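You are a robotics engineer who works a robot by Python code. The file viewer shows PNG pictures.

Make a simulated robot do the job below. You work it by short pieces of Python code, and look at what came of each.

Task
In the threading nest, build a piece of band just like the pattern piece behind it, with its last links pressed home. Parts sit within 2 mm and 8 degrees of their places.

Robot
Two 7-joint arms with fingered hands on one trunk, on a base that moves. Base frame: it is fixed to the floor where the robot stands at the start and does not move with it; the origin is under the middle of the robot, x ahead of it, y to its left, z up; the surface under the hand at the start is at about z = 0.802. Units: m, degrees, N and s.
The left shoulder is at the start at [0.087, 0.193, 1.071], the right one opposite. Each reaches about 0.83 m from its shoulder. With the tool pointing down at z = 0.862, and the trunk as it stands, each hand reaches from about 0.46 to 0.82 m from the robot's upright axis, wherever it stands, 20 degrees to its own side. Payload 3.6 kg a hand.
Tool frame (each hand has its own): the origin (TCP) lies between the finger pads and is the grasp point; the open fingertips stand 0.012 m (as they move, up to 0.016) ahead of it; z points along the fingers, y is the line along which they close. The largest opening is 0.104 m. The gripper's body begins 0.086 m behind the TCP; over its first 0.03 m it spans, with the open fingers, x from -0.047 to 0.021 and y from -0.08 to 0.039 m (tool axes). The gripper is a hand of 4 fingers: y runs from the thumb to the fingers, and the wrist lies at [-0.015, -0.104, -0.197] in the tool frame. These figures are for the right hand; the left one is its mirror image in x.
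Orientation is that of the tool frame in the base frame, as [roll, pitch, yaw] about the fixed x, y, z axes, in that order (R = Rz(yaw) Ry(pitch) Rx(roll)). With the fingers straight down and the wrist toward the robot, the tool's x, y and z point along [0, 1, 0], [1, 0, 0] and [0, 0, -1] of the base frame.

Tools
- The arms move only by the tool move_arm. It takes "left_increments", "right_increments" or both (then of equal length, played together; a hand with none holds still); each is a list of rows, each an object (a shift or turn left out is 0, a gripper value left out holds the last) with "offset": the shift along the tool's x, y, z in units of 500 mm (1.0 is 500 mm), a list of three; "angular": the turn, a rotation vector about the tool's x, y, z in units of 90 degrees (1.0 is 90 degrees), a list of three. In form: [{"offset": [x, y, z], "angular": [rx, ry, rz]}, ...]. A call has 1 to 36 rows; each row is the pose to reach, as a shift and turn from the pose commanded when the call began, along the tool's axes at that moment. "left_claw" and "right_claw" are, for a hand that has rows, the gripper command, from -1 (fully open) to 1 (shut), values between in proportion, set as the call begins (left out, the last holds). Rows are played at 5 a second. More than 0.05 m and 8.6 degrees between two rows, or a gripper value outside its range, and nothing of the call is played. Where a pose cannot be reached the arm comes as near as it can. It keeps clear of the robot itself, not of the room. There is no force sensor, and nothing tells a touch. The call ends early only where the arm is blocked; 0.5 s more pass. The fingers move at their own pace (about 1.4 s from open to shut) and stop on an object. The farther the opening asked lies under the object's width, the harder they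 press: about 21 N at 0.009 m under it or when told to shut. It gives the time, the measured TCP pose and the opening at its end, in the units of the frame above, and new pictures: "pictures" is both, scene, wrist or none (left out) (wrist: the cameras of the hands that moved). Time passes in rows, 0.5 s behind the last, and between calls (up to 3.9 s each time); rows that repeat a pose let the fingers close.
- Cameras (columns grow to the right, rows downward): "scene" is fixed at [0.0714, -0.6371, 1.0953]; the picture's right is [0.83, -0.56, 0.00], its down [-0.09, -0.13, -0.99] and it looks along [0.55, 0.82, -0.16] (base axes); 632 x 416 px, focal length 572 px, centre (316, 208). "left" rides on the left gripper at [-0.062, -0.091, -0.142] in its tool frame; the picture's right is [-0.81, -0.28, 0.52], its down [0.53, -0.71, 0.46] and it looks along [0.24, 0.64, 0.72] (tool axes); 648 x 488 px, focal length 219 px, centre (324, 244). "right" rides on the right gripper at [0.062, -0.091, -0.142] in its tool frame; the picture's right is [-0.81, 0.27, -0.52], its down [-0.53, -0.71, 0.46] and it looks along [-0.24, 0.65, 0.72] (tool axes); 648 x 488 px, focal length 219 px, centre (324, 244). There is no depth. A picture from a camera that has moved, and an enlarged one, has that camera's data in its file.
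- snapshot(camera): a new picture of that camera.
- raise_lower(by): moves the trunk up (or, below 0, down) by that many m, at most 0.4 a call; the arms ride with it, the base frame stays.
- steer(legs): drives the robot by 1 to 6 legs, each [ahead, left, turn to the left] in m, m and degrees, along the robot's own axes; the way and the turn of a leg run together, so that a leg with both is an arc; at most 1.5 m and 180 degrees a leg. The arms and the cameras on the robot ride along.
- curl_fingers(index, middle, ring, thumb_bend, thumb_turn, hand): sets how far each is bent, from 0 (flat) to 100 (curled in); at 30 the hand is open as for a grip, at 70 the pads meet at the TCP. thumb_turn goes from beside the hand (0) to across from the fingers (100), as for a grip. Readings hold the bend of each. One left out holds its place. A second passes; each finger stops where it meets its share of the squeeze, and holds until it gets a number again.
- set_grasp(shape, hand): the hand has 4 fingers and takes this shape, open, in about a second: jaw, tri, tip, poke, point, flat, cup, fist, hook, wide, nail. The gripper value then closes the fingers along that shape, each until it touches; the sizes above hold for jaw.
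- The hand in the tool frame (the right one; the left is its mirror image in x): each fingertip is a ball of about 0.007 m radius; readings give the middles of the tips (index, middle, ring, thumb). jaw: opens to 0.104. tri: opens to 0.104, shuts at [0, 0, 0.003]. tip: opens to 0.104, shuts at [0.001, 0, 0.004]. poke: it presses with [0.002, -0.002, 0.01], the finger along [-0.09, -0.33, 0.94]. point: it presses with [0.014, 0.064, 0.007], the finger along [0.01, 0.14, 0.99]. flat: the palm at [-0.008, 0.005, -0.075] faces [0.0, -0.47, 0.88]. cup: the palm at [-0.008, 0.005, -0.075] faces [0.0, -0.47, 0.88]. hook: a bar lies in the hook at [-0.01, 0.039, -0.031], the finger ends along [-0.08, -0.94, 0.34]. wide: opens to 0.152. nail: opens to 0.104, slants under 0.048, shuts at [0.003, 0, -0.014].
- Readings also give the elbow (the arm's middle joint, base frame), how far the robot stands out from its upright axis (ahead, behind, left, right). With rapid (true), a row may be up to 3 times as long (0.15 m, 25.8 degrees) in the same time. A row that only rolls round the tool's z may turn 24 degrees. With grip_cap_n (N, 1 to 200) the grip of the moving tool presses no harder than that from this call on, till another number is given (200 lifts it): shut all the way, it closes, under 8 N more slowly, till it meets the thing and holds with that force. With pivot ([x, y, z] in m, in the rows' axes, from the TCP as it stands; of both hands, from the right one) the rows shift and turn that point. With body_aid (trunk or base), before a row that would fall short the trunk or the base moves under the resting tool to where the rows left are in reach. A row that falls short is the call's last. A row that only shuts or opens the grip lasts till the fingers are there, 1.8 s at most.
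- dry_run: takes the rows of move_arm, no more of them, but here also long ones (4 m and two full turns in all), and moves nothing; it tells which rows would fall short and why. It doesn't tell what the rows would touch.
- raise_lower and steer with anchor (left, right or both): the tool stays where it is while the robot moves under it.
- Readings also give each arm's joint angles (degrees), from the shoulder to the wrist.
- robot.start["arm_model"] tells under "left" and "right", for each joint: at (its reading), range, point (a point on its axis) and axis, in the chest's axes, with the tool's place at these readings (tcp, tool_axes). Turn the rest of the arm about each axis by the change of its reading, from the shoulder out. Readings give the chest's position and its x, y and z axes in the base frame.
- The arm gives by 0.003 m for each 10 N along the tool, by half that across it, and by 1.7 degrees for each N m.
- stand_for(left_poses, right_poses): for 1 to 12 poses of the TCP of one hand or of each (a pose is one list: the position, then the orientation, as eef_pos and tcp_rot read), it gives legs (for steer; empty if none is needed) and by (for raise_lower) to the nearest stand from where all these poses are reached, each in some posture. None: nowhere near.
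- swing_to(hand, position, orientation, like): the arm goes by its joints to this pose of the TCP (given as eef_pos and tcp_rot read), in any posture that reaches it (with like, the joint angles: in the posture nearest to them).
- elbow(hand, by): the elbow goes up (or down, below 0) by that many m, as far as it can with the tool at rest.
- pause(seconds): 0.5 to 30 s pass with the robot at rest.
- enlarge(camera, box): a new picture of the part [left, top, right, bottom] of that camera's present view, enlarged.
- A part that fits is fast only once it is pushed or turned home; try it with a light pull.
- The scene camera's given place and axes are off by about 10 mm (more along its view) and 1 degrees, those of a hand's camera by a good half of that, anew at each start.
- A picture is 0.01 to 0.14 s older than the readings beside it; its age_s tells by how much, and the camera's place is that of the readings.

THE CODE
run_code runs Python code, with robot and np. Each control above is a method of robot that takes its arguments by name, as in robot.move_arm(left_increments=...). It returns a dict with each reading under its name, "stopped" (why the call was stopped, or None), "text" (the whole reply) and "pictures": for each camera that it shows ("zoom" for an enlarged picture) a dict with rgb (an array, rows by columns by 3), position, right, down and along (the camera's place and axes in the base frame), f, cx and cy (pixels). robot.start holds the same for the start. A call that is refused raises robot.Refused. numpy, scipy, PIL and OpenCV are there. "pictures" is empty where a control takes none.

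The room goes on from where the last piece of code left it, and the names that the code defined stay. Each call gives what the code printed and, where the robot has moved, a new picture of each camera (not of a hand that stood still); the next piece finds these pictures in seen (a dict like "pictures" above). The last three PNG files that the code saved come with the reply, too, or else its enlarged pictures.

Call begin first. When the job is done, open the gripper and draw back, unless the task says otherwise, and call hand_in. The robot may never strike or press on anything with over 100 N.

Request:
begin()

```text
The code runs in /workdir/runs/start0.
time_s: 0.0
left_eef_pos: [0.4646, 0.1665, 1.0277]
left_tcp_rot: [180.0, -0.1, 90.0]
left_gripper_width: 0.1036
left_shape: jaw
left_bend: [30.0, 30.0, 30.0, 30.0, 97.0]
left_fingertips: [[-0.0056, 0.0581, 0.0035], [0.0116, 0.0582, 0.0044], [0.0278, 0.0609, -0.0004], [-0.0001, -0.0581, 0.0022]]
left_joint angles: [113.4, 46.6, -42.0, 128.4, 69.8, -115.2, 63.8]
left_elbow: [0.3153, 0.405, 1.0509]
right_eef_pos: [0.4701, -0.1704, 1.0575]
right_tcp_rot: [179.9, 0.0, 90.1]
right_gripper_width: 0.1037
right_shape: jaw
right_bend: [30.0, 30.0, 30.0, 30.0, 97.0]
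right_fingertips: [[0.0057, 0.0577, 0.0036], [-0.0106, 0.0594, 0.0038], [-0.028, 0.0587, 0.0005], [-0.0002, -0.0585, 0.0015]]
right_joint angles: [119.8, 46.9, -43.9, 124.1, -106.7, 115.0, -117.9]
right_elbow: [0.3161, -0.4082, 1.0751]
trunk travel left (down, up): [-0.3, 0.236]
robot x, y, heading: [0.0024, -0.0015, 0.0]
stands out: [0.546, 0.284, 0.481, 0.482]
chest position: [0.0699, 0.0, 1.0807]
chest axes: [[0.8266, 0.0, -0.5628], [0.0, 1.0, 0.0], [0.5628, 0.0, 0.8266]]
at 0 s; pictures: scene, right, left
```

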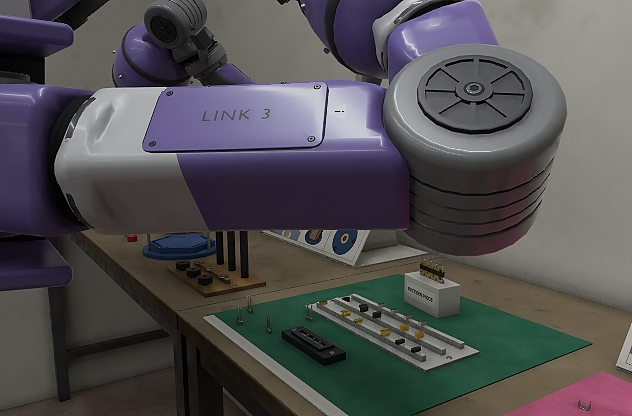

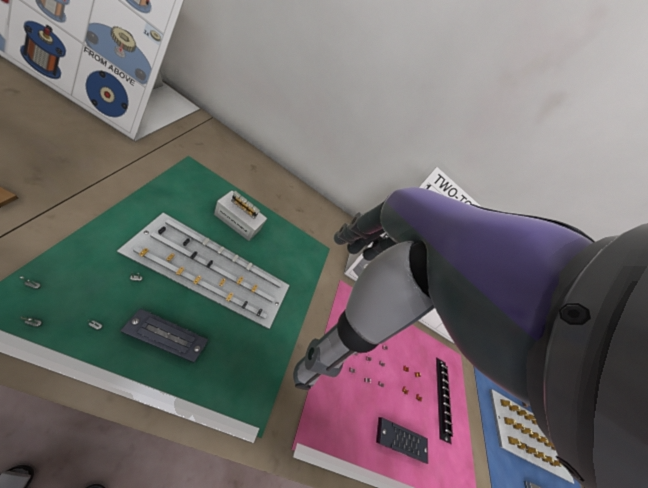

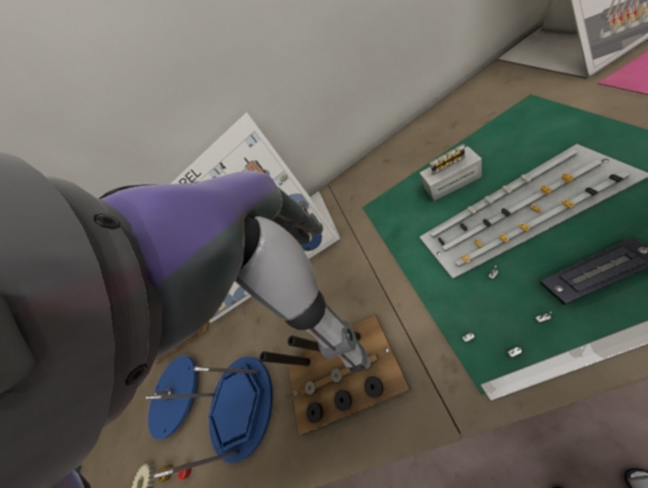

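```python
from PIL import Image
print(robot.start.keys())
print(robot.start['arm_model'])
for k,v in robot.start['pictures'].items():
    print(k,{a:b for a,b in v.items() if a!='rgb'})
r1=robot.enlarge(camera='scene',box=[390,245,480,325])
Image.fromarray(r1['pictures']['zoom']['rgb']).save('a.png')
r2=robot.enlarge(camera='scene',box=[270,280,490,385])
Image.fromarray(r2['pictures']['zoom']['rgb']).save('b.png')
r3=robot.enlarge(camera='scene',box=[210,285,360,375])
Image.fromarray(r3['pictures']['zoom']['rgb']).save('c.png')
print(r1['text']); print(r1['pictures']['zoom']['rgb'].shape)
```

```text
dict_keys(['stopped', 'text', 'time_s', 'left_eef_pos', 'left_tcp_rot', 'left_gripper_width', 'left_shape', 'left_bend', 'left_fingertips', 'left_joint angles', 'left_elbow', 'right_eef_pos', 'right_tcp_rot', 'right_gripper_width', 'right_shape', 'right_bend', 'right_fingertips', 'right_joint angles', 'right_elbow', 'trunk travel left (down, up)', 'robot x, y, heading', 'stands out', 'chest position', 'chest axes', 'pictures', 'arm_model'])
{'left': {'at': [113.45, 46.58, -42.02, 128.43, 69.8, -115.17, 63.77], 'range': [[-66.0, 170.0], [-23.0, 147.0], [-147.0, 147.0], [2.0, 144.0], [-164.0, 164.0], [-115.0, 115.0], [-172.0, 172.0]], 'point': [[0.02, 0.1246, 0.0], [0.02, 0.1926, 0.0], [0.079, 0.2606, 0.0256], [0.2211, 0.4058, 0.1108], [0.213, 0.3393, 0.1805], [0.1593, 0.1803, 0.2814], [0.2114, 0.1803, 0.2637]], 'axis': [[0.0, -1.0, 0.0], [-0.3979, 0.0, 0.9174], [-0.6306, -0.7264, -0.2735], [0.7614, -0.5106, -0.3994], [0.2741, 0.8118, -0.5156], [-0.2884, -0.442, -0.8494], [-0.9469, 0.0, 0.3215]], 'slides': [False, False, False, False, False, False, False], 'tcp': [0.3567, 0.1653, 0.1772], 'tool_axes': [[0.0, 1.0, -0.0001], [0.8266, 0.0001, 0.5628], [0.5628, 0.0, -0.8266]]}, 'right':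 {'at': [119.76, 46.92, -43.88, 124.08, -106.73, 115.0, -117.86], 'range': [[-66.0, 170.0], [-23.0, 147.0], [-147.0, 147.0], [2.0, 144.0], [-164.0, 164.0], [-115.0, 115.0], [-172.0, 172.0]], 'point': [[0.02, -0.1246, 0.0], [0.02, -0.1926, 0.0], [0.0755, -0.261, 0.0317], [0.2074, -0.4067, 0.1313], [0.1986, -0.3428, 0.2033], [0.1468, -0.1858, 0.3084], [0.1989, -0.1858, 0.2907]], 'axis': [[0.0, -1.0, 0.0], [0.4963, 0.0, -0.8681], [0.5929, -0.7305, 0.339], [-0.8011, -0.4923, 0.3404], [-0.2645, 0.8014, 0.5365], [-0.2836, 0.4671, -0.8375], [0.9472, 0.0, -0.3207]], 'slides': [False, False, False, False, False, False, False], 'tcp': [0.3443, -0.1708, 0.2043], 'tool_axes': [[-0.0001, 1.0, -0.0003], [0.8262, 0.0003, 0.5634], [0.5634, -0.0002, -0.8262]]}}
scene {'position': array([ 0.0714, -0.6371,  1.0953]), 'right': array([ 0.828 , -0.5608,  0.    ]), 'down': array([-0.0889, -0.1313, -0.9873]), 'along': array([ 0.5537,  0.8175, -0.1586]), 'f': 571.5, 'cx': 316.0, 'cy': 208.0, 'age_s': 0.079}
right {'position': array([ 0.3776, -0.1076,  1.198 ]), 'right': array([ 0.2763, -0.81  ,  0.5173]), 'down': array([-0.7115, -0.5343, -0.4565]), 'along': array([ 0.6462, -0.2419, -0.7238]), 'f': 219.3, 'cx': 324.0, 'cy': 244.0, 'age_s': 0.027}
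left {'position': array([0.3737, 0.1028, 1.1696]), 'right': array([-0.2749, -0.8105, -0.5172]), 'down': array([-0.7127,  0.5328, -0.4562]), 'along': array([ 0.6453,  0.2432, -0.7242]), 'f': 219.3, 'cx': 324.0, 'cy': 244.0, 'age_s': 0.017}
5.20 times; it has an f, cx and cy of its own
(416, 632, 3)
at 0 s; pictures: a.png, b.png, c.png
```

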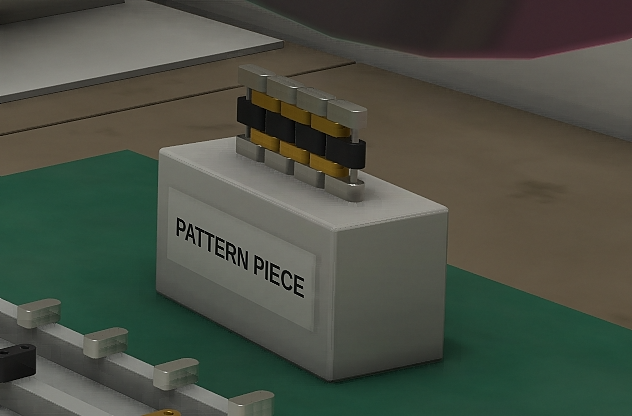

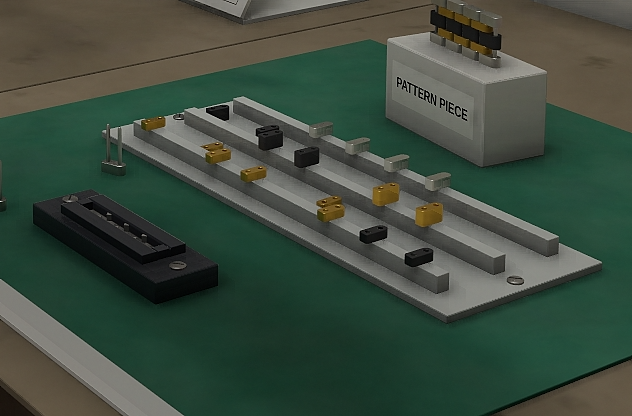

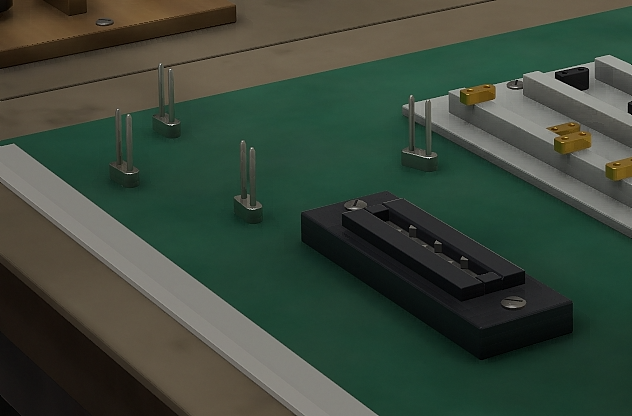

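```python
def zoom(cam,box,name=None,scale=1):
    r=robot.enlarge(camera=cam,box=[int(b) for b in box])
    p=r['pictures']['zoom']
    if name:
        im=Image.fromarray(p['rgb'])
        if scale!=1: im=im.resize((int(im.width*scale),int(im.height*scale)),Image.LANCZOS)
        im.save(name)
    return p
p=zoom('scene',[408,255,458,288],'a.png',1.5); print(p['f'],p['cx'],p['cy'],p['rgb'].shape)
p=zoom('right',[110,180,310,330],'b.png',1.5); print(p['f'],p['cx'],p['cy'],p['rgb'].shape)
p=zoom('right',[0,260,220,400],'c.png',1.5); print(p['f'],p['cx'],p['cy'],p['rgb'].shape)
```

```text
7204.1 -1158.9 -592.5 (416, 632, 3)
710.6 693.4 208.4 (488, 648, 3)
646.0 954.3 -9.3 (488, 648, 3)
at 0 s; pictures: a.png, b.png, c.png
```

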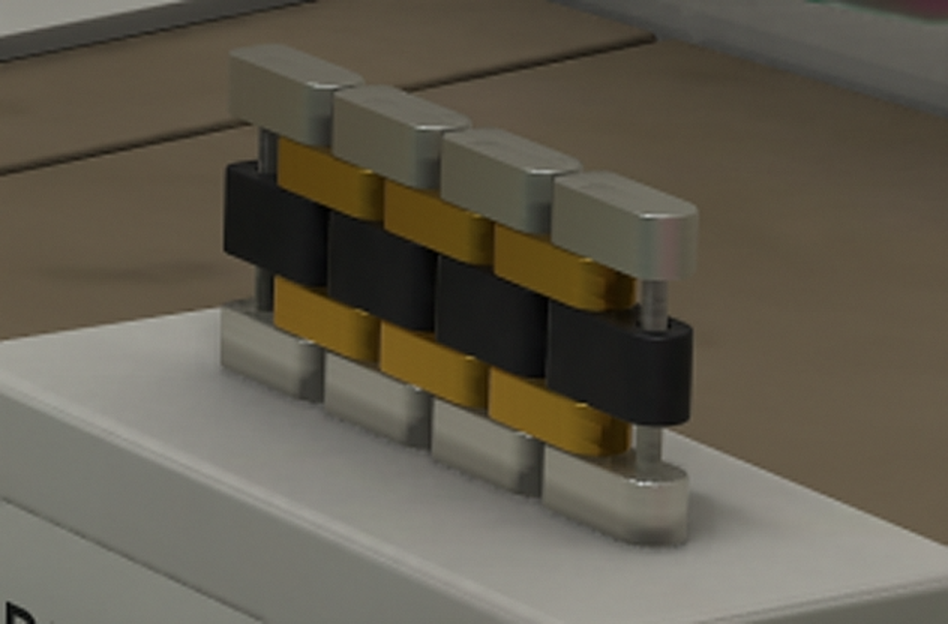

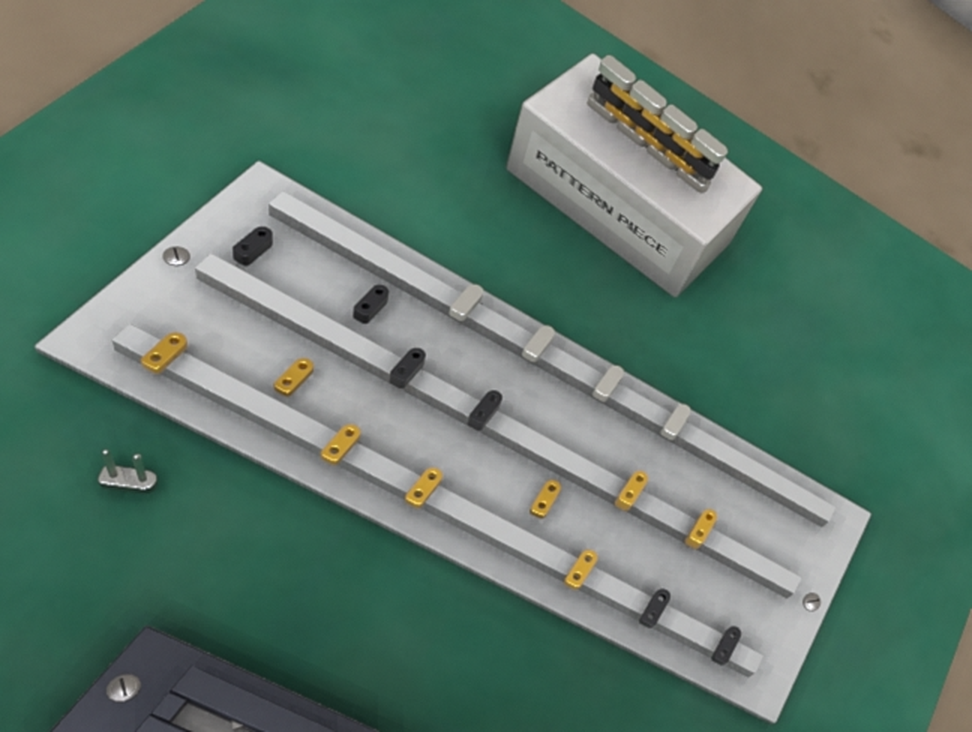

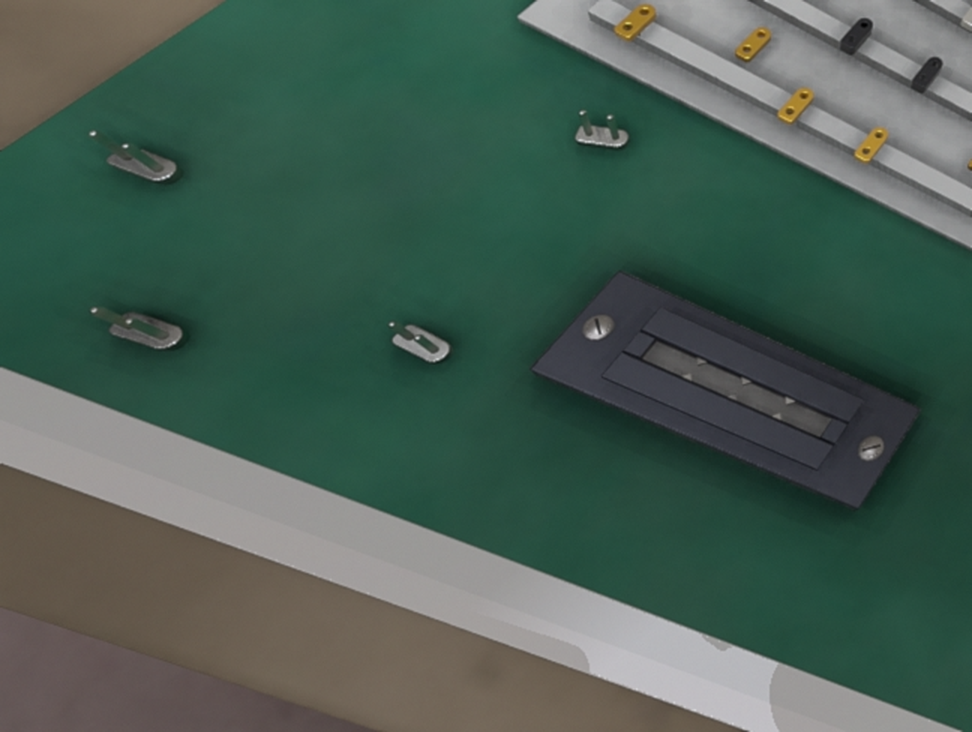

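```python
import time, os
from scipy.spatial.transform import Rotation as Rot
import cv2
def ray(p,u,v):
    d=p['along']+p['right']*(u-p['cx'])/p['f']+p['down']*(v-p['cy'])/p['f']
    return np.array(p['position']),d/np.linalg.norm(d)
def onz(p,u,v,z):
    o,d=ray(p,u,v); return o+d*(z-o[2])/d[2]
def proj(p,X):
    X=np.asarray(X,float)-p['position']
    return np.stack([p['cx']+p['f']*(X@p['right'])/(X@p['along']),p['cy']+p['f']*(X@p['down'])/(X@p['along'])],-1)
def tri(rays):
    A=np.zeros((3,3));b=np.zeros(3)
    for o,d in rays:
        M=np.eye(3)-np.outer(d,d);A+=M;b+=M@o
    X=np.linalg.solve(A,b)
    return X,[np.linalg.norm(np.cross(X-o,d)) for o,d in rays]
P=robot.start['pictures']
np.set_printoptions(precision=4,suppress=True,linewidth=160)
for nm,uv in dict(nest=(165,335),pin1=(33,284),pin2=(33,322),pin3=(96,325),pin4=(136,277),trayFL=(118,251),trayFR=(270,328),trayBR=(289,286),trayBL=(163,213),pat=(240,230)).items():
    print(nm,onz(P['right'],*uv,0.805))
a=zoom('left',[520,210,648,320],'a.png',1.5)
b=zoom('right',[110,290,218,372],'b.png',1.5)
c=zoom('scene',[275,315,355,370],'c.png',1.5)
for q in (a,b,c): print({k:v for k,v in q.items() if k!='rgb'})
```

```text
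nest [ 0.4236 -0.0699  0.805 ]
pin1 [0.417  0.0859 0.805 ]
pin2 [0.3842 0.0531 0.805 ]
pin3 [0.404  0.0031 0.805 ]
pin4 [0.4737 0.0107 0.805 ]
trayFL [0.4944 0.0535 0.805 ]
trayFR [ 0.4947 -0.2022  0.805 ]
trayBR [ 0.5824 -0.2021  0.805 ]
trayBL [0.5833 0.0544 0.805 ]
pat [ 0.6355 -0.0625  0.805 ]
{'position': array([0.3737, 0.1028, 1.1696]), 'right': array([-0.2749, -0.8105, -0.5172]), 'down': array([-0.7127,  0.5328, -0.4562]), 'along': array([ 0.6453,  0.2432, -0.7242]), 'f': 973.0, 'cx': -789.4, 'cy': 150.8, 'age_s': 0.017}
{'position': array([ 0.3776, -0.1076,  1.198 ]), 'right': array([ 0.2763, -0.81  ,  0.5173]), 'down': array([-0.7115, -0.5343, -0.4565]), 'along': array([ 0.6462, -0.2419, -0.7238]), 'f': 1305.3, 'cx': 1276.2, 'cy': -273.8, 'age_s': 0.027}
{'position': array([ 0.0714, -0.6371,  1.0953]), 'right': array([ 0.828 , -0.5608,  0.    ]), 'down': array([-0.0889, -0.1313, -0.9873]), 'along': array([ 0.5537,  0.8175, -0.1586]), 'f': 4322.4, 'cx': 323.6, 'cy': -809.3, 'age_s': 0.079}
at 0 s; pictures: a.png, b.png, c.png
```

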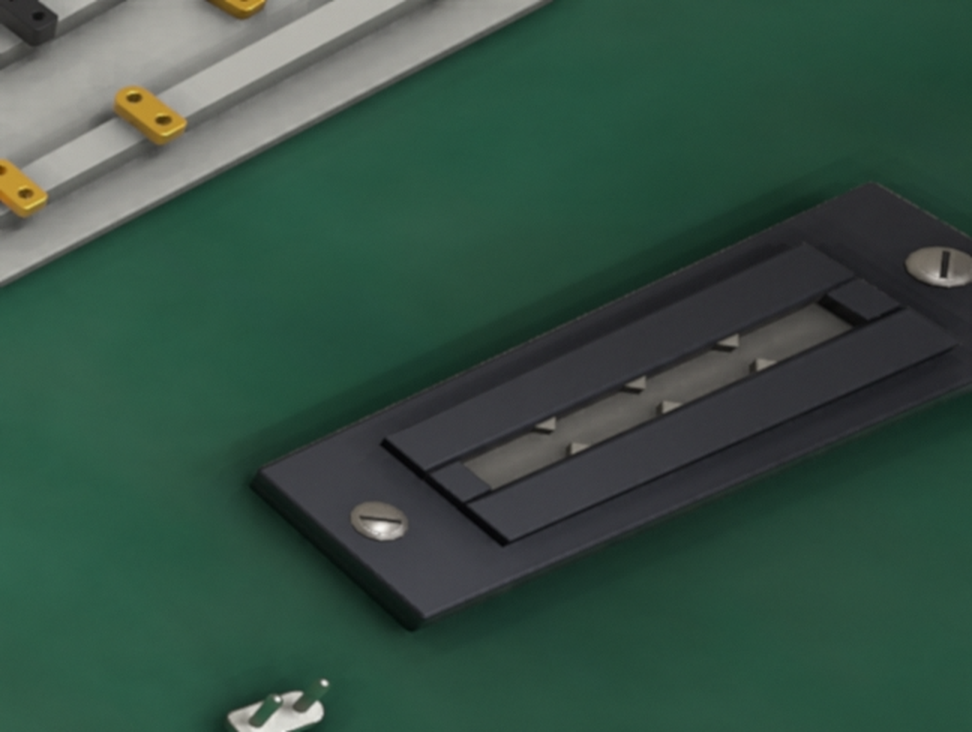

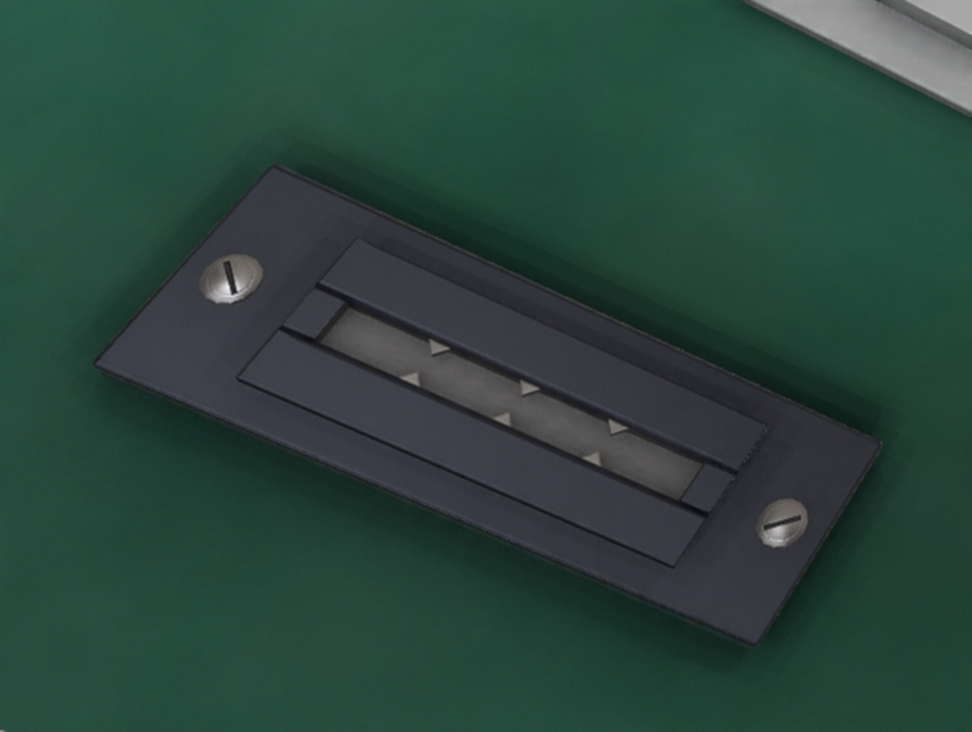

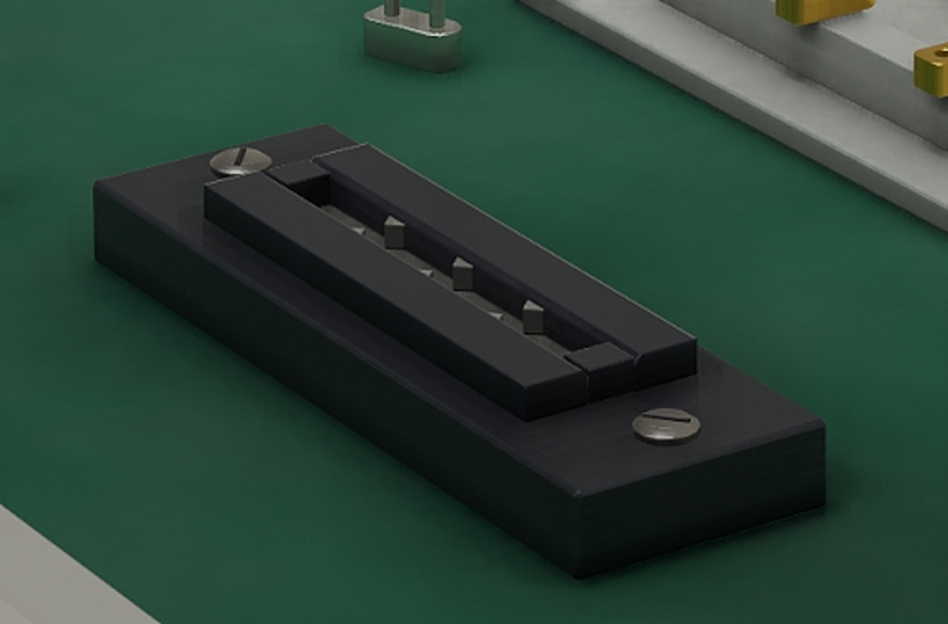

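```python
def poses(h):
    ty=0 if h=='left' else 180
    L=[[0.43,-0.045,0.83,180,0,90],[0.43,-0.095,0.83,180,0,90],[0.43,-0.07,0.88,180,0,90],[0.385,0.053,0.82,180,0,90],[0.417,0.086,0.82,180,0,90],
       [0.51,0.03,0.81,180,0,ty],[0.51,-0.13,0.81,180,0,ty],[0.56,0.02,0.81,180,0,ty],[0.57,-0.11,0.81,180,0,ty]]
    return L
print(robot.stand_for(left_poses=poses('left')))
print(robot.stand_for(right_poses=poses('right')))
```

```text
{'stopped': None, 'text': 'legs: [[0.0, 0.0, -15.0]]\nby: 0.1', 'legs': [[0.0, 0.0, -15.0]], 'by': 0.1, 'pictures': {}}
{'stopped': None, 'text': 'legs: []\nby: 0.0', 'legs': [], 'by': 0.0, 'pictures': {}}
at 0 s; pictures: scene
```

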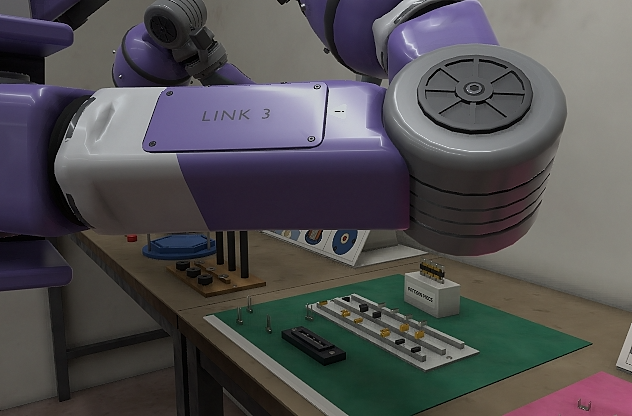

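```python
from scipy.optimize import least_squares
AM=robot.start['arm_model']
def fk(h,q):
    m=AM[h];R=np.eye(3);t=np.zeros(3);pts=[]
    for i in range(7):
        p=np.array(m['point'][i]);a=np.array(m['axis'][i]);a/=np.linalg.norm(a)
        pts.append(R@p+t)
        Ri=Rot.from_rotvec(a*np.radians(q[i]-m['at'][i])).as_matrix()
        t=R@(p-Ri@p)+t;R=R@Ri
    return R@np.array(m['tcp'])+t, R@np.array(m['tool_axes']).T, pts
C0=np.array(robot.start['chest position']);CR=np.array(robot.start['chest axes']).T
for h in ('left','right'):
    p,R,pts=fk(h,AM[h]['at']);print(C0+CR@p,Rot.from_matrix(CR@R).as_euler('xyz',degrees=True),C0+CR@pts[3])
def E(r,p,y): return Rot.from_euler('xyz',[r,p,y],degrees=True).as_matrix()
def ik(h,pos,R,C,q0=None,CRm=None):
    CRm=CR if CRm is None else CRm
    rg=np.array(AM[h]['range']);mid=rg.mean(1);half=(rg[:,1]-rg[:,0])/2
    pc=CRm.T@(np.array(pos)-C);Rc=CRm.T@R
    def f(q):
        p,Rr,_=fk(h,q)
        return np.r_[(p-pc)*1000,Rot.from_matrix(Rr@Rc.T).as_rotvec()*200,0.5*((q-mid)/half)**5]
    q0=np.clip(np.array(AM[h]['at'] if q0 is None else q0),rg[:,0]+1,rg[:,1]-1)
    s=least_squares(f,q0,bounds=(rg[:,0],rg[:,1]),max_nfev=60)
    return s.x,np.linalg.norm(s.fun[:6]),np.min(np.minimum(s.x-rg[:,0],rg[:,1]-s.x))
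t0=time.time()
for h in ('left','right'):
  for d in [(0,0,0),(-0.1,0,0),(-0.1,-0.1,0),(-0.1,0,0.1),(-0.1,-0.1,0.1),(-0.05,-0.1,0.1)]:
    out=[]
    for ps in poses(h):
        q,e,m=ik(h,ps[:3],E(*ps[3:]),C0+np.array(d)); out.append('%.0f/%.0f'%(e,m))
    print(h,d,out)
print(time.time()-t0)
```

```text
[0.4645 0.1653 1.0264] [180.       0.0024  90.0045] [0.315  0.4058 1.0479]
[ 0.4695 -0.1708  1.0558] [179.9587   0.0112  90.0158] [ 0.3152 -0.4067  1.0725]
left (0, 0, 0) ['0/19', '0/23', '0/20', '4/0', '0/2', '0/45', '0/34', '0/43', '0/31']
left (-0.1, 0, 0) ['0/30', '0/30', '0/23', '0/18', '0/22', '0/42', '0/20', '0/27', '21/9']
left (-0.1, -0.1, 0) ['0/25', '0/26', '0/25', '0/12', '0/19', '0/38', '0/37', '0/30', '5/9']
left (-0.1, 0, 0.1) ['0/33', '0/30', '0/27', '0/25', '0/29', '0/42', '0/7', '8/9', '33/9']
left (-0.1, -0.1, 0.1) ['0/33', '0/31', '0/29', '0/20', '0/26', '0/43', '0/33', '6/9', '17/9']
left (-0.05, -0.1, 0.1) ['0/22', '0/25', '0/21', '0/10', '0/16', '0/46', '0/41', '0/44', '0/33']
right (0, 0, 0) ['0/7', '0/3', '0/4', '0/14', '0/24', '14/0', '79/0', '23/0', '89/0']
right (-0.1, 0, 0) ['0/28', '0/24', '0/25', '0/30', '0/31', '27/0', '103/0', '34/0', '40/0']
right (-0.1, -0.1, 0) ['0/36', '0/33', '0/33', '0/19', '0/13', '81/0', '36/0', '100/0', '37/0']
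right (-0.1, 0, 0.1) ['0/21', '0/19', '0/26', '0/24', '0/24', '24/0', '39/0', '34/0', '35/0']
right (-0.1, -0.1, 0.1) ['0/25', '0/24', '0/32', '0/17', '0/12', '27/0', '28/0', '44/0', '36/0']
right (-0.05, -0.1, 0.1) ['0/26', '0/22', '0/28', '0/16', '0/12', '14/0', '25/0', '26/0', '28/0']
22.455937147140503
at 0 s; pictures: none, as the robot has not moved
```

```python
r=robot.steer(legs=[[-0.07,-0.05,0]])
print(r['text'])
r=robot.set_grasp(shape='nail',hand='left')
print(r['text'])
```

```text
time_s: 1.5
left_eef_pos: [0.3957, 0.1159, 1.0272]
left_tcp_rot: [180.0, -0.1, 90.1]
left_gripper_width: 0.1036
left_shape: jaw
left_bend: [30.0, 30.0, 30.0, 30.0, 97.0]
left_fingertips: [[-0.0056, 0.0581, 0.0035], [0.0116, 0.0582, 0.0044], [0.0278, 0.0609, -0.0004], [-0.0001, -0.0581, 0.0022]]
left_joint angles: [113.4, 46.6, -42.0, 128.4, 69.8, -115.2, 63.8]
left_elbow: [0.2478, 0.3531, 1.0501]
right_eef_pos: [0.401, -0.2202, 1.058]
right_tcp_rot: [179.8, 0.0, 90.2]
right_gripper_width: 0.1037
right_shape: jaw
right_bend: [30.0, 30.0, 30.0, 30.0, 97.0]
right_fingertips: [[0.0057, 0.0577, 0.0036], [-0.0106, 0.0594, 0.0038], [-0.028, 0.0587, 0.0005], [-0.0002, -0.0585, 0.0015]]
right_joint angles: [119.8, 46.9, -43.9, 124.1, -106.7, 115.0, -117.9]
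right_elbow: [0.2477, -0.4534, 1.0752]
trunk travel left (down, up): [-0.3, 0.236]
robot x, y, heading: [-0.0667, -0.0505, 0.1]
stands out: [0.545, 0.284, 0.481, 0.482]
chest position: [0.0017, -0.05, 1.0823]
chest axes: [[0.8268, 0.0019, -0.5625], [-0.0021, 1.0, 0.0002], [0.5625, 0.001, 0.8268]]
time_s: 2.4
left_eef_pos: [0.3956, 0.116, 1.027]
left_tcp_rot: [180.0, -0.1, 90.1]
left_gripper_width: 0.0977
left_shape: nail
left_bend: [31.0, 92.0, 93.0, 33.0, 97.0]
left_fingertips: [[0.0001, 0.0581, 0.0022], [0.0089, -0.0035, -0.0462], [0.0253, -0.0066, -0.0513], [-0.0001, -0.0581, 0.0022]]
left_joint angles: [113.4, 46.6, -42.0, 128.4, 69.8, -115.2, 63.8]
left_elbow: [0.2444, 0.3564, 1.0481]
right_eef_pos: [0.401, -0.2201, 1.0578]
right_tcp_rot: [179.9, 0.0, 90.2]
right_gripper_width: 0.1037
right_shape: jaw
right_bend: [30.0, 30.0, 30.0, 30.0, 97.0]
right_fingertips: [[0.0057, 0.0577, 0.0036], [-0.0106, 0.0594, 0.0038], [-0.028, 0.0587, 0.0005], [-0.0002, -0.0585, 0.0015]]
right_joint angles: [119.8, 46.9, -43.9, 124.1, -106.7, 115.0, -117.9]
right_elbow: [0.2488, -0.4552, 1.0752]
trunk travel left (down, up): [-0.3, 0.236]
robot x, y, heading: [-0.0671, -0.0507, 0.1]
stands out: [0.546, 0.284, 0.481, 0.482]
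chest position: [0.0017, -0.05, 1.0822]
chest axes: [[0.8266, 0.0018, -0.5628], [-0.0022, 1.0, 0.0], [0.5628, 0.0012, 0.8266]]
at 3 s; pictures: scene, right, left
```

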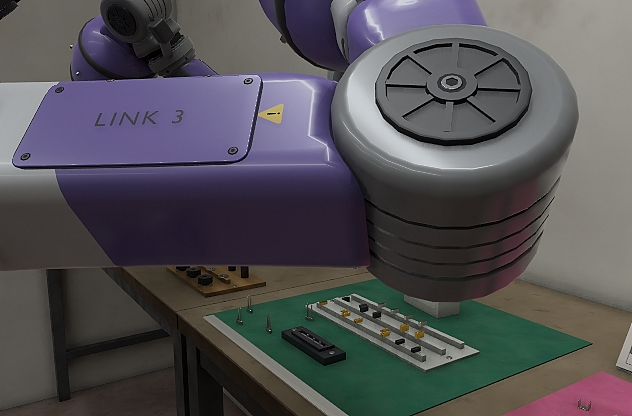

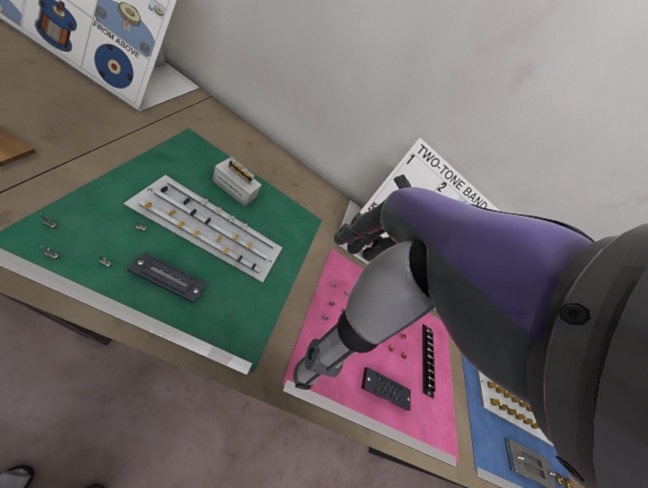

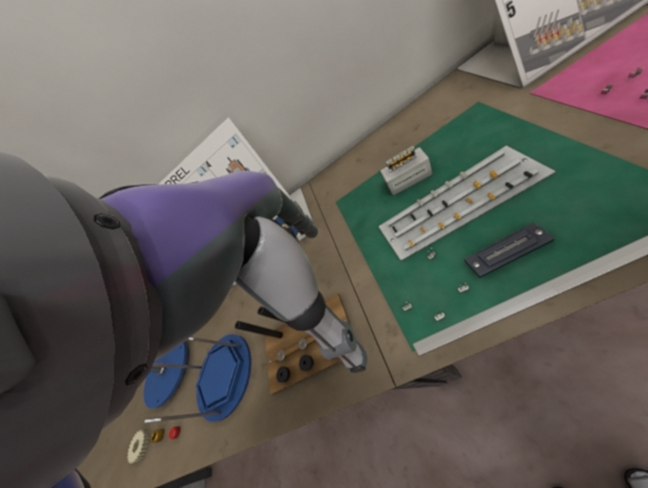

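```python
S={'r':r}; LOG=[]
def upd(r):
    if 'left_eef_pos' in r: S['r']=r
    return r
def pose(h,r=None):
    r=r or S['r']; return np.array(r[h+'_eef_pos'],float),E(*r[h+'_tcp_rot'])
CMD={h:pose(h) for h in ('left','right')}
def sync(h): CMD[h]=pose(h)
def brief(h='left',r=None):
    r=r or S['r']
    print(h,'t',r['time_s'],'pos',r[h+'_eef_pos'],'rot',r[h+'_tcp_rot'],'w',r[h+'_gripper_width'],'tips',r[h+'_fingertips'][0],r[h+'_fingertips'][3],'stop',r['stopped'])
def rows_to(h,wps,step=0.03,astep=7.5,hold=0):
    p0,R0=CMD[h];rows=[];pp,Rp=p0,R0
    for p,R in wps:
        p=np.array(p,float);rv=Rot.from_matrix(Rp.T@R).as_rotvec()
        n=max(1,int(np.ceil(np.linalg.norm(p-pp)/step-1e-9)),int(np.ceil(np.degrees(np.linalg.norm(rv))/astep)))
        for i in range(1,n+1):
            pi=pp+(p-pp)*i/n;Ri=Rp@Rot.from_rotvec(rv*i/n).as_matrix()
            rows.append({'offset':(R0.T@(pi-p0)/0.5).tolist(),'angular':(Rot.from_matrix(R0.T@Ri).as_rotvec()/(np.pi/2)).tolist()})
        pp,Rp=p,R
    rows+= [rows[-1]]*hold
    return rows
def path(h,wps,claw=None,step=0.03,astep=7.5,hold=0,cap=None,**kw):
    rows=rows_to(h,wps,step,astep,hold)
    assert len(rows)<=36,len(rows)
    a={h+'_increments':rows}
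    if claw is not None:a[h+'_claw']=float(claw)
    if cap is not None:a['grip_cap_n']=cap
    r=upd(robot.move_arm(**a,**kw))
    CMD[h]=(np.array(wps[-1][0],float),wps[-1][1])
    LOG.append((h,CMD[h],pose(h),r['time_s']))
    if r['stopped']: print('STOPPED',r['stopped'])
    return r
def goto(h,p=None,R=None,**kw):
    p=CMD[h][0] if p is None else p; R=CMD[h][1] if R is None else R
    return path(h,[(p,R)],**kw)
def err(h='left'):
    p,R=pose(h);pc,Rc=CMD[h]
    return (p-pc)*1000,np.degrees(Rot.from_matrix(R@Rc.T).as_rotvec())
def D(yaw): return E(180,0,yaw)
r=goto('left',[0.44,0.03,0.93],D(90));print(r['text']);print(err())
for c in (0,0.3,0.5,0.6,0.7,0.8,0.9,1.0):
    r=goto('left',claw=c,hold=3,cap=5);print(c,r['left_bend']);brief();print(err())
```

```text
time_s: 6.1
left_eef_pos: [0.4399, 0.0291, 0.9293]
left_tcp_rot: [-179.9, -0.2, 90.2]
left_gripper_width: 0.0977
left_shape: nail
left_bend: [31.0, 93.0, 95.0, 30.0, 97.0]
left_fingertips: [[0.0001, 0.0581, 0.0022], [0.009, -0.005, -0.0475], [0.0249, -0.0067, -0.0555], [-0.0007, -0.0594, 0.002]]
left_joint angles: [116.6, 38.1, -69.5, 122.9, 56.0, -99.8, 75.5]
left_elbow: [0.2808, 0.3141, 1.0441]
right_eef_pos: [0.4011, -0.2201, 1.0578]
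right_tcp_rot: [179.9, 0.0, 90.2]
right_gripper_width: 0.1037
right_shape: jaw
right_bend: [30.0, 30.0, 30.0, 30.0, 97.0]
right_fingertips: [[0.0057, 0.0577, 0.0036], [-0.0106, 0.0594, 0.0038], [-0.028, 0.0587, 0.0005], [-0.0002, -0.0585, 0.0015]]
right_joint angles: [120.0, 46.8, -43.8, 123.9, -106.6, 115.2, -117.9]
right_elbow: [0.2494, -0.4522, 1.0708]
left joints allow a turn about the tool's z of: [220.0, -130.0]
trunk travel left (down, up): [-0.3, 0.236]
robot x, y, heading: [-0.067, -0.0507, 0.1]
stands out: [0.576, 0.284, 0.434, 0.481]
chest position: [0.0011, -0.0502, 1.0802]
chest axes: [[0.8259, 0.0018, -0.5639], [-0.0022, 1.0, -0.0001], [0.5639, 0.0013, 0.8259]]
(array([-0.1, -0.9, -0.7]), array([0.1998, 0.1003, 0.2002]))
0 [57.0, 93.0, 95.0, 38.0, 100.0]
left t 8.6 pos [0.4396, 0.0291, 0.9297] rot [-180.0, -0.1, 90.1] w 0.0525 tips [-0.0001, 0.0327, -0.0109] [0.0003, -0.0338, -0.0116] stop None
(array([-0.4, -0.9, -0.3]), array([0.1   , 0.0001, 0.1   ]))
0.3 [67.0, 93.0, 95.0, 47.0, 100.0]
left t 10.2 pos [0.4396, 0.0291, 0.9297] rot [-180.0, -0.1, 90.1] w 0.0358 tips [-0.0021, 0.0252, -0.0138] [-0.0006, -0.0257, -0.0149] stop None
(array([-0.4, -0.9, -0.3]), array([0.1   , 0.0001, 0.1   ]))
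0.5 [71.0, 93.0, 95.0, 50.0, 100.0]
left t 11.8 pos [0.4396, 0.0291, 0.9297] rot [-180.0, -0.1, 90.1] w 0.0248 tips [-0.0015, 0.0195, -0.014] [-0.0023, -0.0208, -0.0148] stop None
(array([-0.4, -0.9, -0.3]), array([0.1   , 0.0001, 0.1   ]))
0.6 [72.0, 93.0, 95.0, 50.0, 100.0]
left t 13.1 pos [0.4396, 0.0291, 0.9297] rot [-180.0, -0.1, 90.1] w 0.0202 tips [-0.0035, 0.0177, -0.0129] [-0.0025, -0.0177, -0.0155] stop None
(array([-0.4, -0.9, -0.3]), array([0.1   , 0.0001, 0.1   ]))
0.7 [73.0, 93.0, 95.0, 50.0, 100.0]
left t 14.2 pos [0.4396, 0.0291, 0.9297] rot [-180.0, -0.1, 90.1] w 0.0164 tips [-0.002, 0.0159, -0.0138] [-0.0023, -0.0159, -0.0152] stop None
(array([-0.4, -0.9, -0.3]), array([0.1   , 0.0001, 0.1   ]))
0.8 [74.0, 93.0, 95.0, 50.0, 100.0]
left t 15.8 pos [0.4396, 0.0291, 0.9297] rot [-180.0, -0.1, 90.1] w 0.0101 tips [-0.0024, 0.0133, -0.0143] [-0.0031, -0.0124, -0.0143] stop None
(array([-0.4, -0.9, -0.3]), array([0.1   , 0.0001, 0.1   ]))
0.9 [74.0, 93.0, 95.0, 50.0, 100.0]
left t 17.4 pos [0.4396, 0.0291, 0.9297] rot [-180.0, -0.1, 90.1] w 0.0056 tips [-0.0039, 0.0102, -0.013] [-0.0028, -0.0117, -0.015] stop None
(array([-0.4, -0.9, -0.3]), array([0.1   , 0.0001, 0.1   ]))
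1.0 [76.0, 99.0, 100.0, 51.0, 100.0]
left t 18.9 pos [0.4396, 0.0291, 0.9297] rot [-180.0, -0.1, 90.1] w 0.0 tips [-0.0049, 0.0062, -0.0143] [-0.0028, -0.0056, -0.016] stop None
(array([-0.4, -0.9, -0.3]), array([0.1   , 0.0001, 0.1   ]))
at 19 s; pictures: scene, left
```

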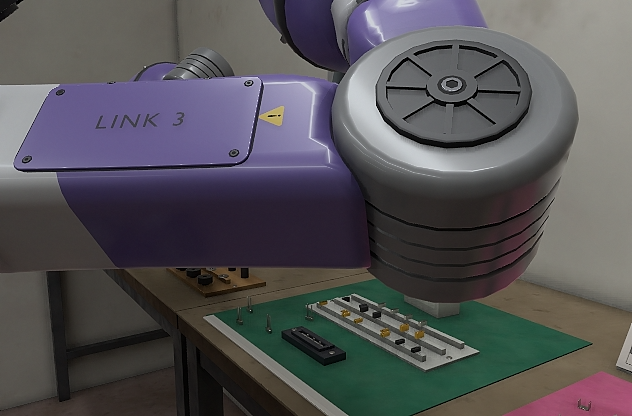

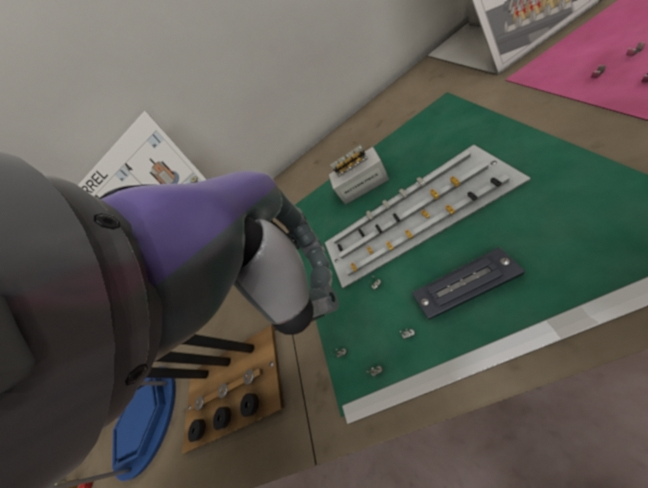

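```python
def snap(cam):
    r=robot.snapshot(camera=cam); return r['pictures'][cam]
def zoomat(cam,X,mag=6,name=None,scale=1.5,base=None):
    p=base or snap(cam);u,v=proj(p,X);H,W=p['rgb'].shape[:2]
    w,h=W/mag,H/mag
    l=int(round(np.clip(u-w/2,0,W-w)));t=int(round(np.clip(v-h/2,0,H-h)))
    return zoom(cam,[l,t,min(W,l+int(np.ceil(w))),min(H,t+int(np.ceil(h)))],name,scale)
tp=pose('left')[0]+[0,0,0.014]
print(proj(snap('right'),tp))
z=zoomat('left',tp,6,'a.png')
z=zoomat('right',tp,4,'b.png')
z=zoom('right',[340,120,520,250],'c.png')
```

```text
[ 82.1918 169.1721]
at 19 s; pictures: a.png, b.png, c.png
```

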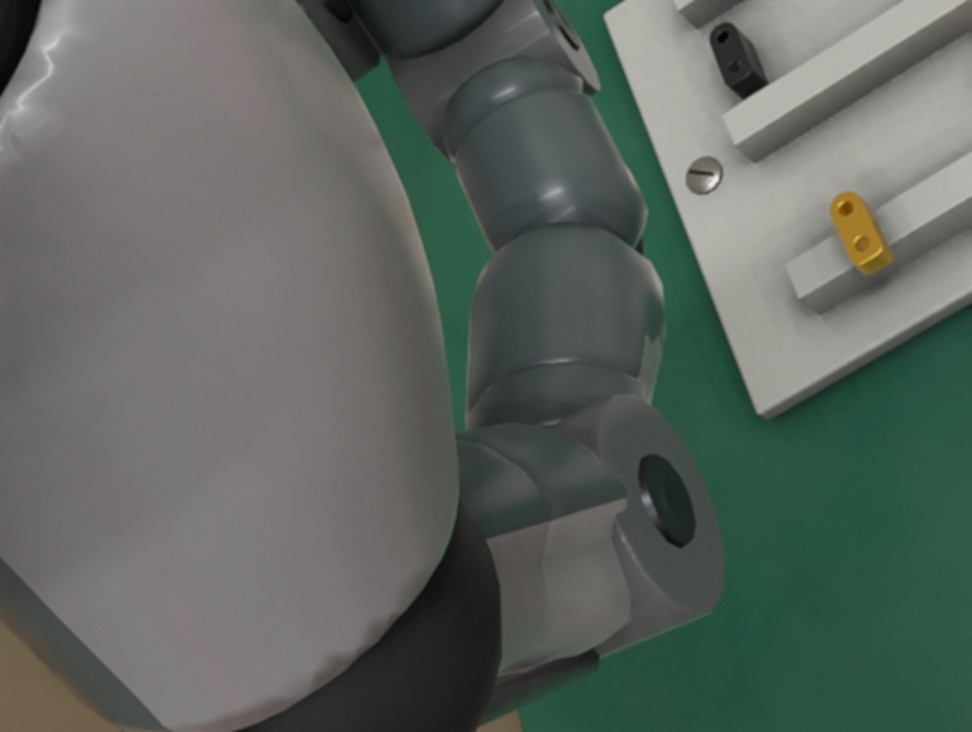

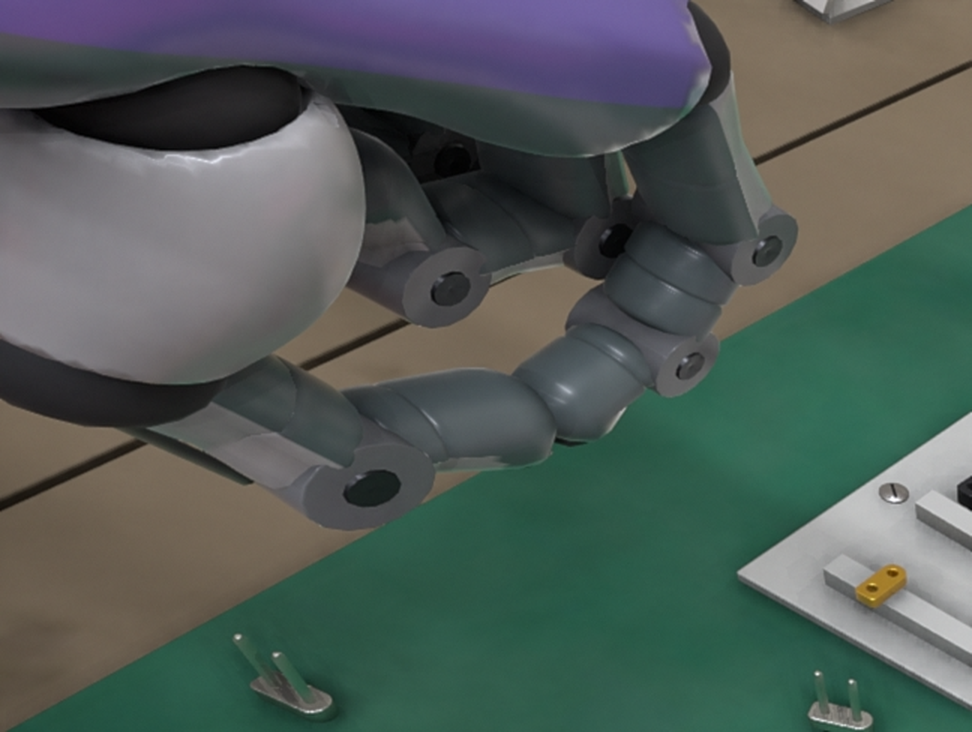

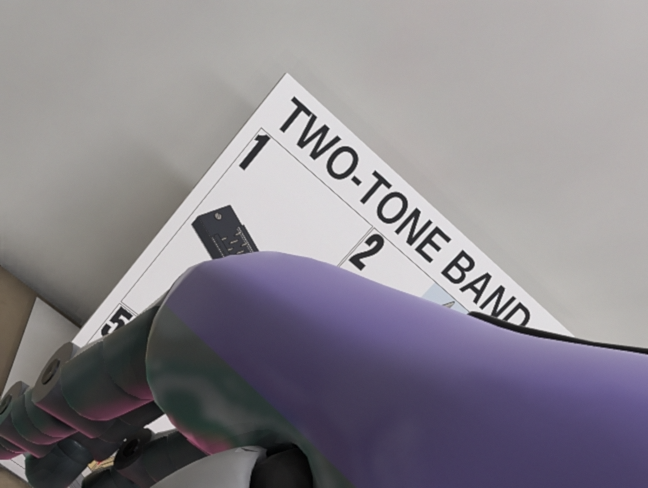

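```python
AMn={h:dict(P=np.array(AM[h]['point']),A=np.array(AM[h]['axis'])/np.linalg.norm(AM[h]['axis'],axis=1)[:,None],at=np.array(AM[h]['at']),rg=np.array(AM[h]['range']),tcp=np.array(AM[h]['tcp']),TA=np.array(AM[h]['tool_axes']).T) for h in AM}
def rod(a,t):
    K=np.array([[0,-a[2],a[1]],[a[2],0,-a[0]],[-a[1],a[0],0]]);return np.eye(3)+np.sin(t)*K+(1-np.cos(t))*K@K
def fk2(h,q):
    m=AMn[h];R=np.eye(3);t=np.zeros(3);pts=np.zeros((7,3));ax=np.zeros((7,3))
    for i in range(7):
        p=m['P'][i];pts[i]=R@p+t;ax[i]=R@m['A'][i]
        Ri=rod(m['A'][i],np.radians(q[i]-m['at'][i]));t=R@(p-Ri@p)+t;R=R@Ri
    return R@m['tcp']+t,R@m['TA'],pts,ax
def chest():
    return np.array(S['r']['chest position']),np.array(S['r']['chest axes']).T
def ik2(h,pos,R,q0,it=40):
    C,CRm=chest();m=AMn[h];rg=m['rg'];mid=rg.mean(1);half=(rg[:,1]-rg[:,0])/2
    pc=CRm.T@(np.array(pos)-C);Rc=CRm.T@R;q=np.array(q0,float)
    for k in range(it):
        p,Rr,pts,ax=fk2(h,q)
        e=np.r_[pc-p,0.2*cv2.Rodrigues(Rc@Rr.T)[0].ravel()]
        J=np.vstack([np.cross(ax,p-pts).T,0.2*ax.T])
        Jp=J.T@np.linalg.inv(J@J.T+1e-4*np.eye(6))
        dq=Jp@e+(np.eye(7)-Jp@J)@(-0.3*((q-mid)/half)**5)*(k<it-5)
        dq=np.degrees(dq);n=np.abs(dq).max()
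        if n>20:dq*=20/n
        q=np.clip(q+dq,rg[:,0],rg[:,1])
    return q,np.linalg.norm(e)*1000,np.min(np.minimum(q-rg[:,0],rg[:,1]-q)),C+pts@CRm.T
camR=np.array([0.062,-0.091,-0.142]);camRax=np.array([[-0.81,0.27,-0.52],[-0.53,-0.71,0.46],[-0.24,0.65,0.72]])
def segd(a,b,c,d):
    s=np.linspace(0,1,25)[:,None];A=a+(b-a)*s;B=c+(d-c)*np.linspace(0,1,60)[:,None]
    return np.min(np.linalg.norm(A[:,None]-B[None],axis=2))
SC=np.array([0.0714,-0.6371,1.0953]);NEST=np.array([0.428,-0.07,0.83])
rng=np.random.default_rng(0);res=[];t0=time.time()
qR=np.array(S['r']['right_joint angles'])
while time.time()-t0<40:
    az=np.radians(rng.uniform(88,110));el=np.radians(rng.uniform(12,24));dist=rng.uniform(0.2,0.28)
    v=np.array([np.cos(az)*np.cos(el),np.sin(az)*np.cos(el),-np.sin(el)]);cp=NEST-dist*v
    u_,v_=rng.uniform(70,280),rng.uniform(70,400)
    dt=camRax[2]+camRax[0]*(u_-324)/219+camRax[1]*(v_-244)/219;dt/=np.linalg.norm(dt)
    R=Rot.from_rotvec(v*rng.uniform(-np.pi,np.pi)).as_matrix()@Rot.align_vectors([v],[dt])[0].as_matrix()
    p=cp-R@camR
    box=np.array([[x,y,z] for x in(-0.047,0.028) for y in(-0.052,0.041) for z in(-0.129,-0.012)])@R.T+p
    wr=p+R@np.array([-0.015,-0.104,-0.197])
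    if box[:,2].min()<0.84 or wr[2]<0.89 or box[:,1].max()>-0.215:continue
    los=segd(wr,p+R@[0,0,-0.03],SC,NEST)
    if los<0.07: continue
    for q0 in (qR,rng.uniform(AMn['right']['rg'][:,0],AMn['right']['rg'][:,1])*0.7):
        q,e,m,pts=ik2('right',p,R,q0,30)
        if e<1 and m>5:
            los2=min(segd(pts[3],pts[5],SC,NEST),segd(pts[1],pts[3],SC,NEST))
            if los2>0.085 and pts[3][2]>0.9: res.append((dist,np.degrees(az),np.degrees(el),u_,v_,m,los,los2,p,R,q,pts));break
print(len(res))
res.sort(key=lambda x:x[0])
for x in res[:25]: print(np.round(x[:8],3),x[8],np.round(Rot.from_matrix(x[9]).as_euler('xyz',degrees=True)),np.round(x[10]),x[11][3],x[11][5])
```

```text
0
at 19 s; pictures: none, as the robot has not moved
```

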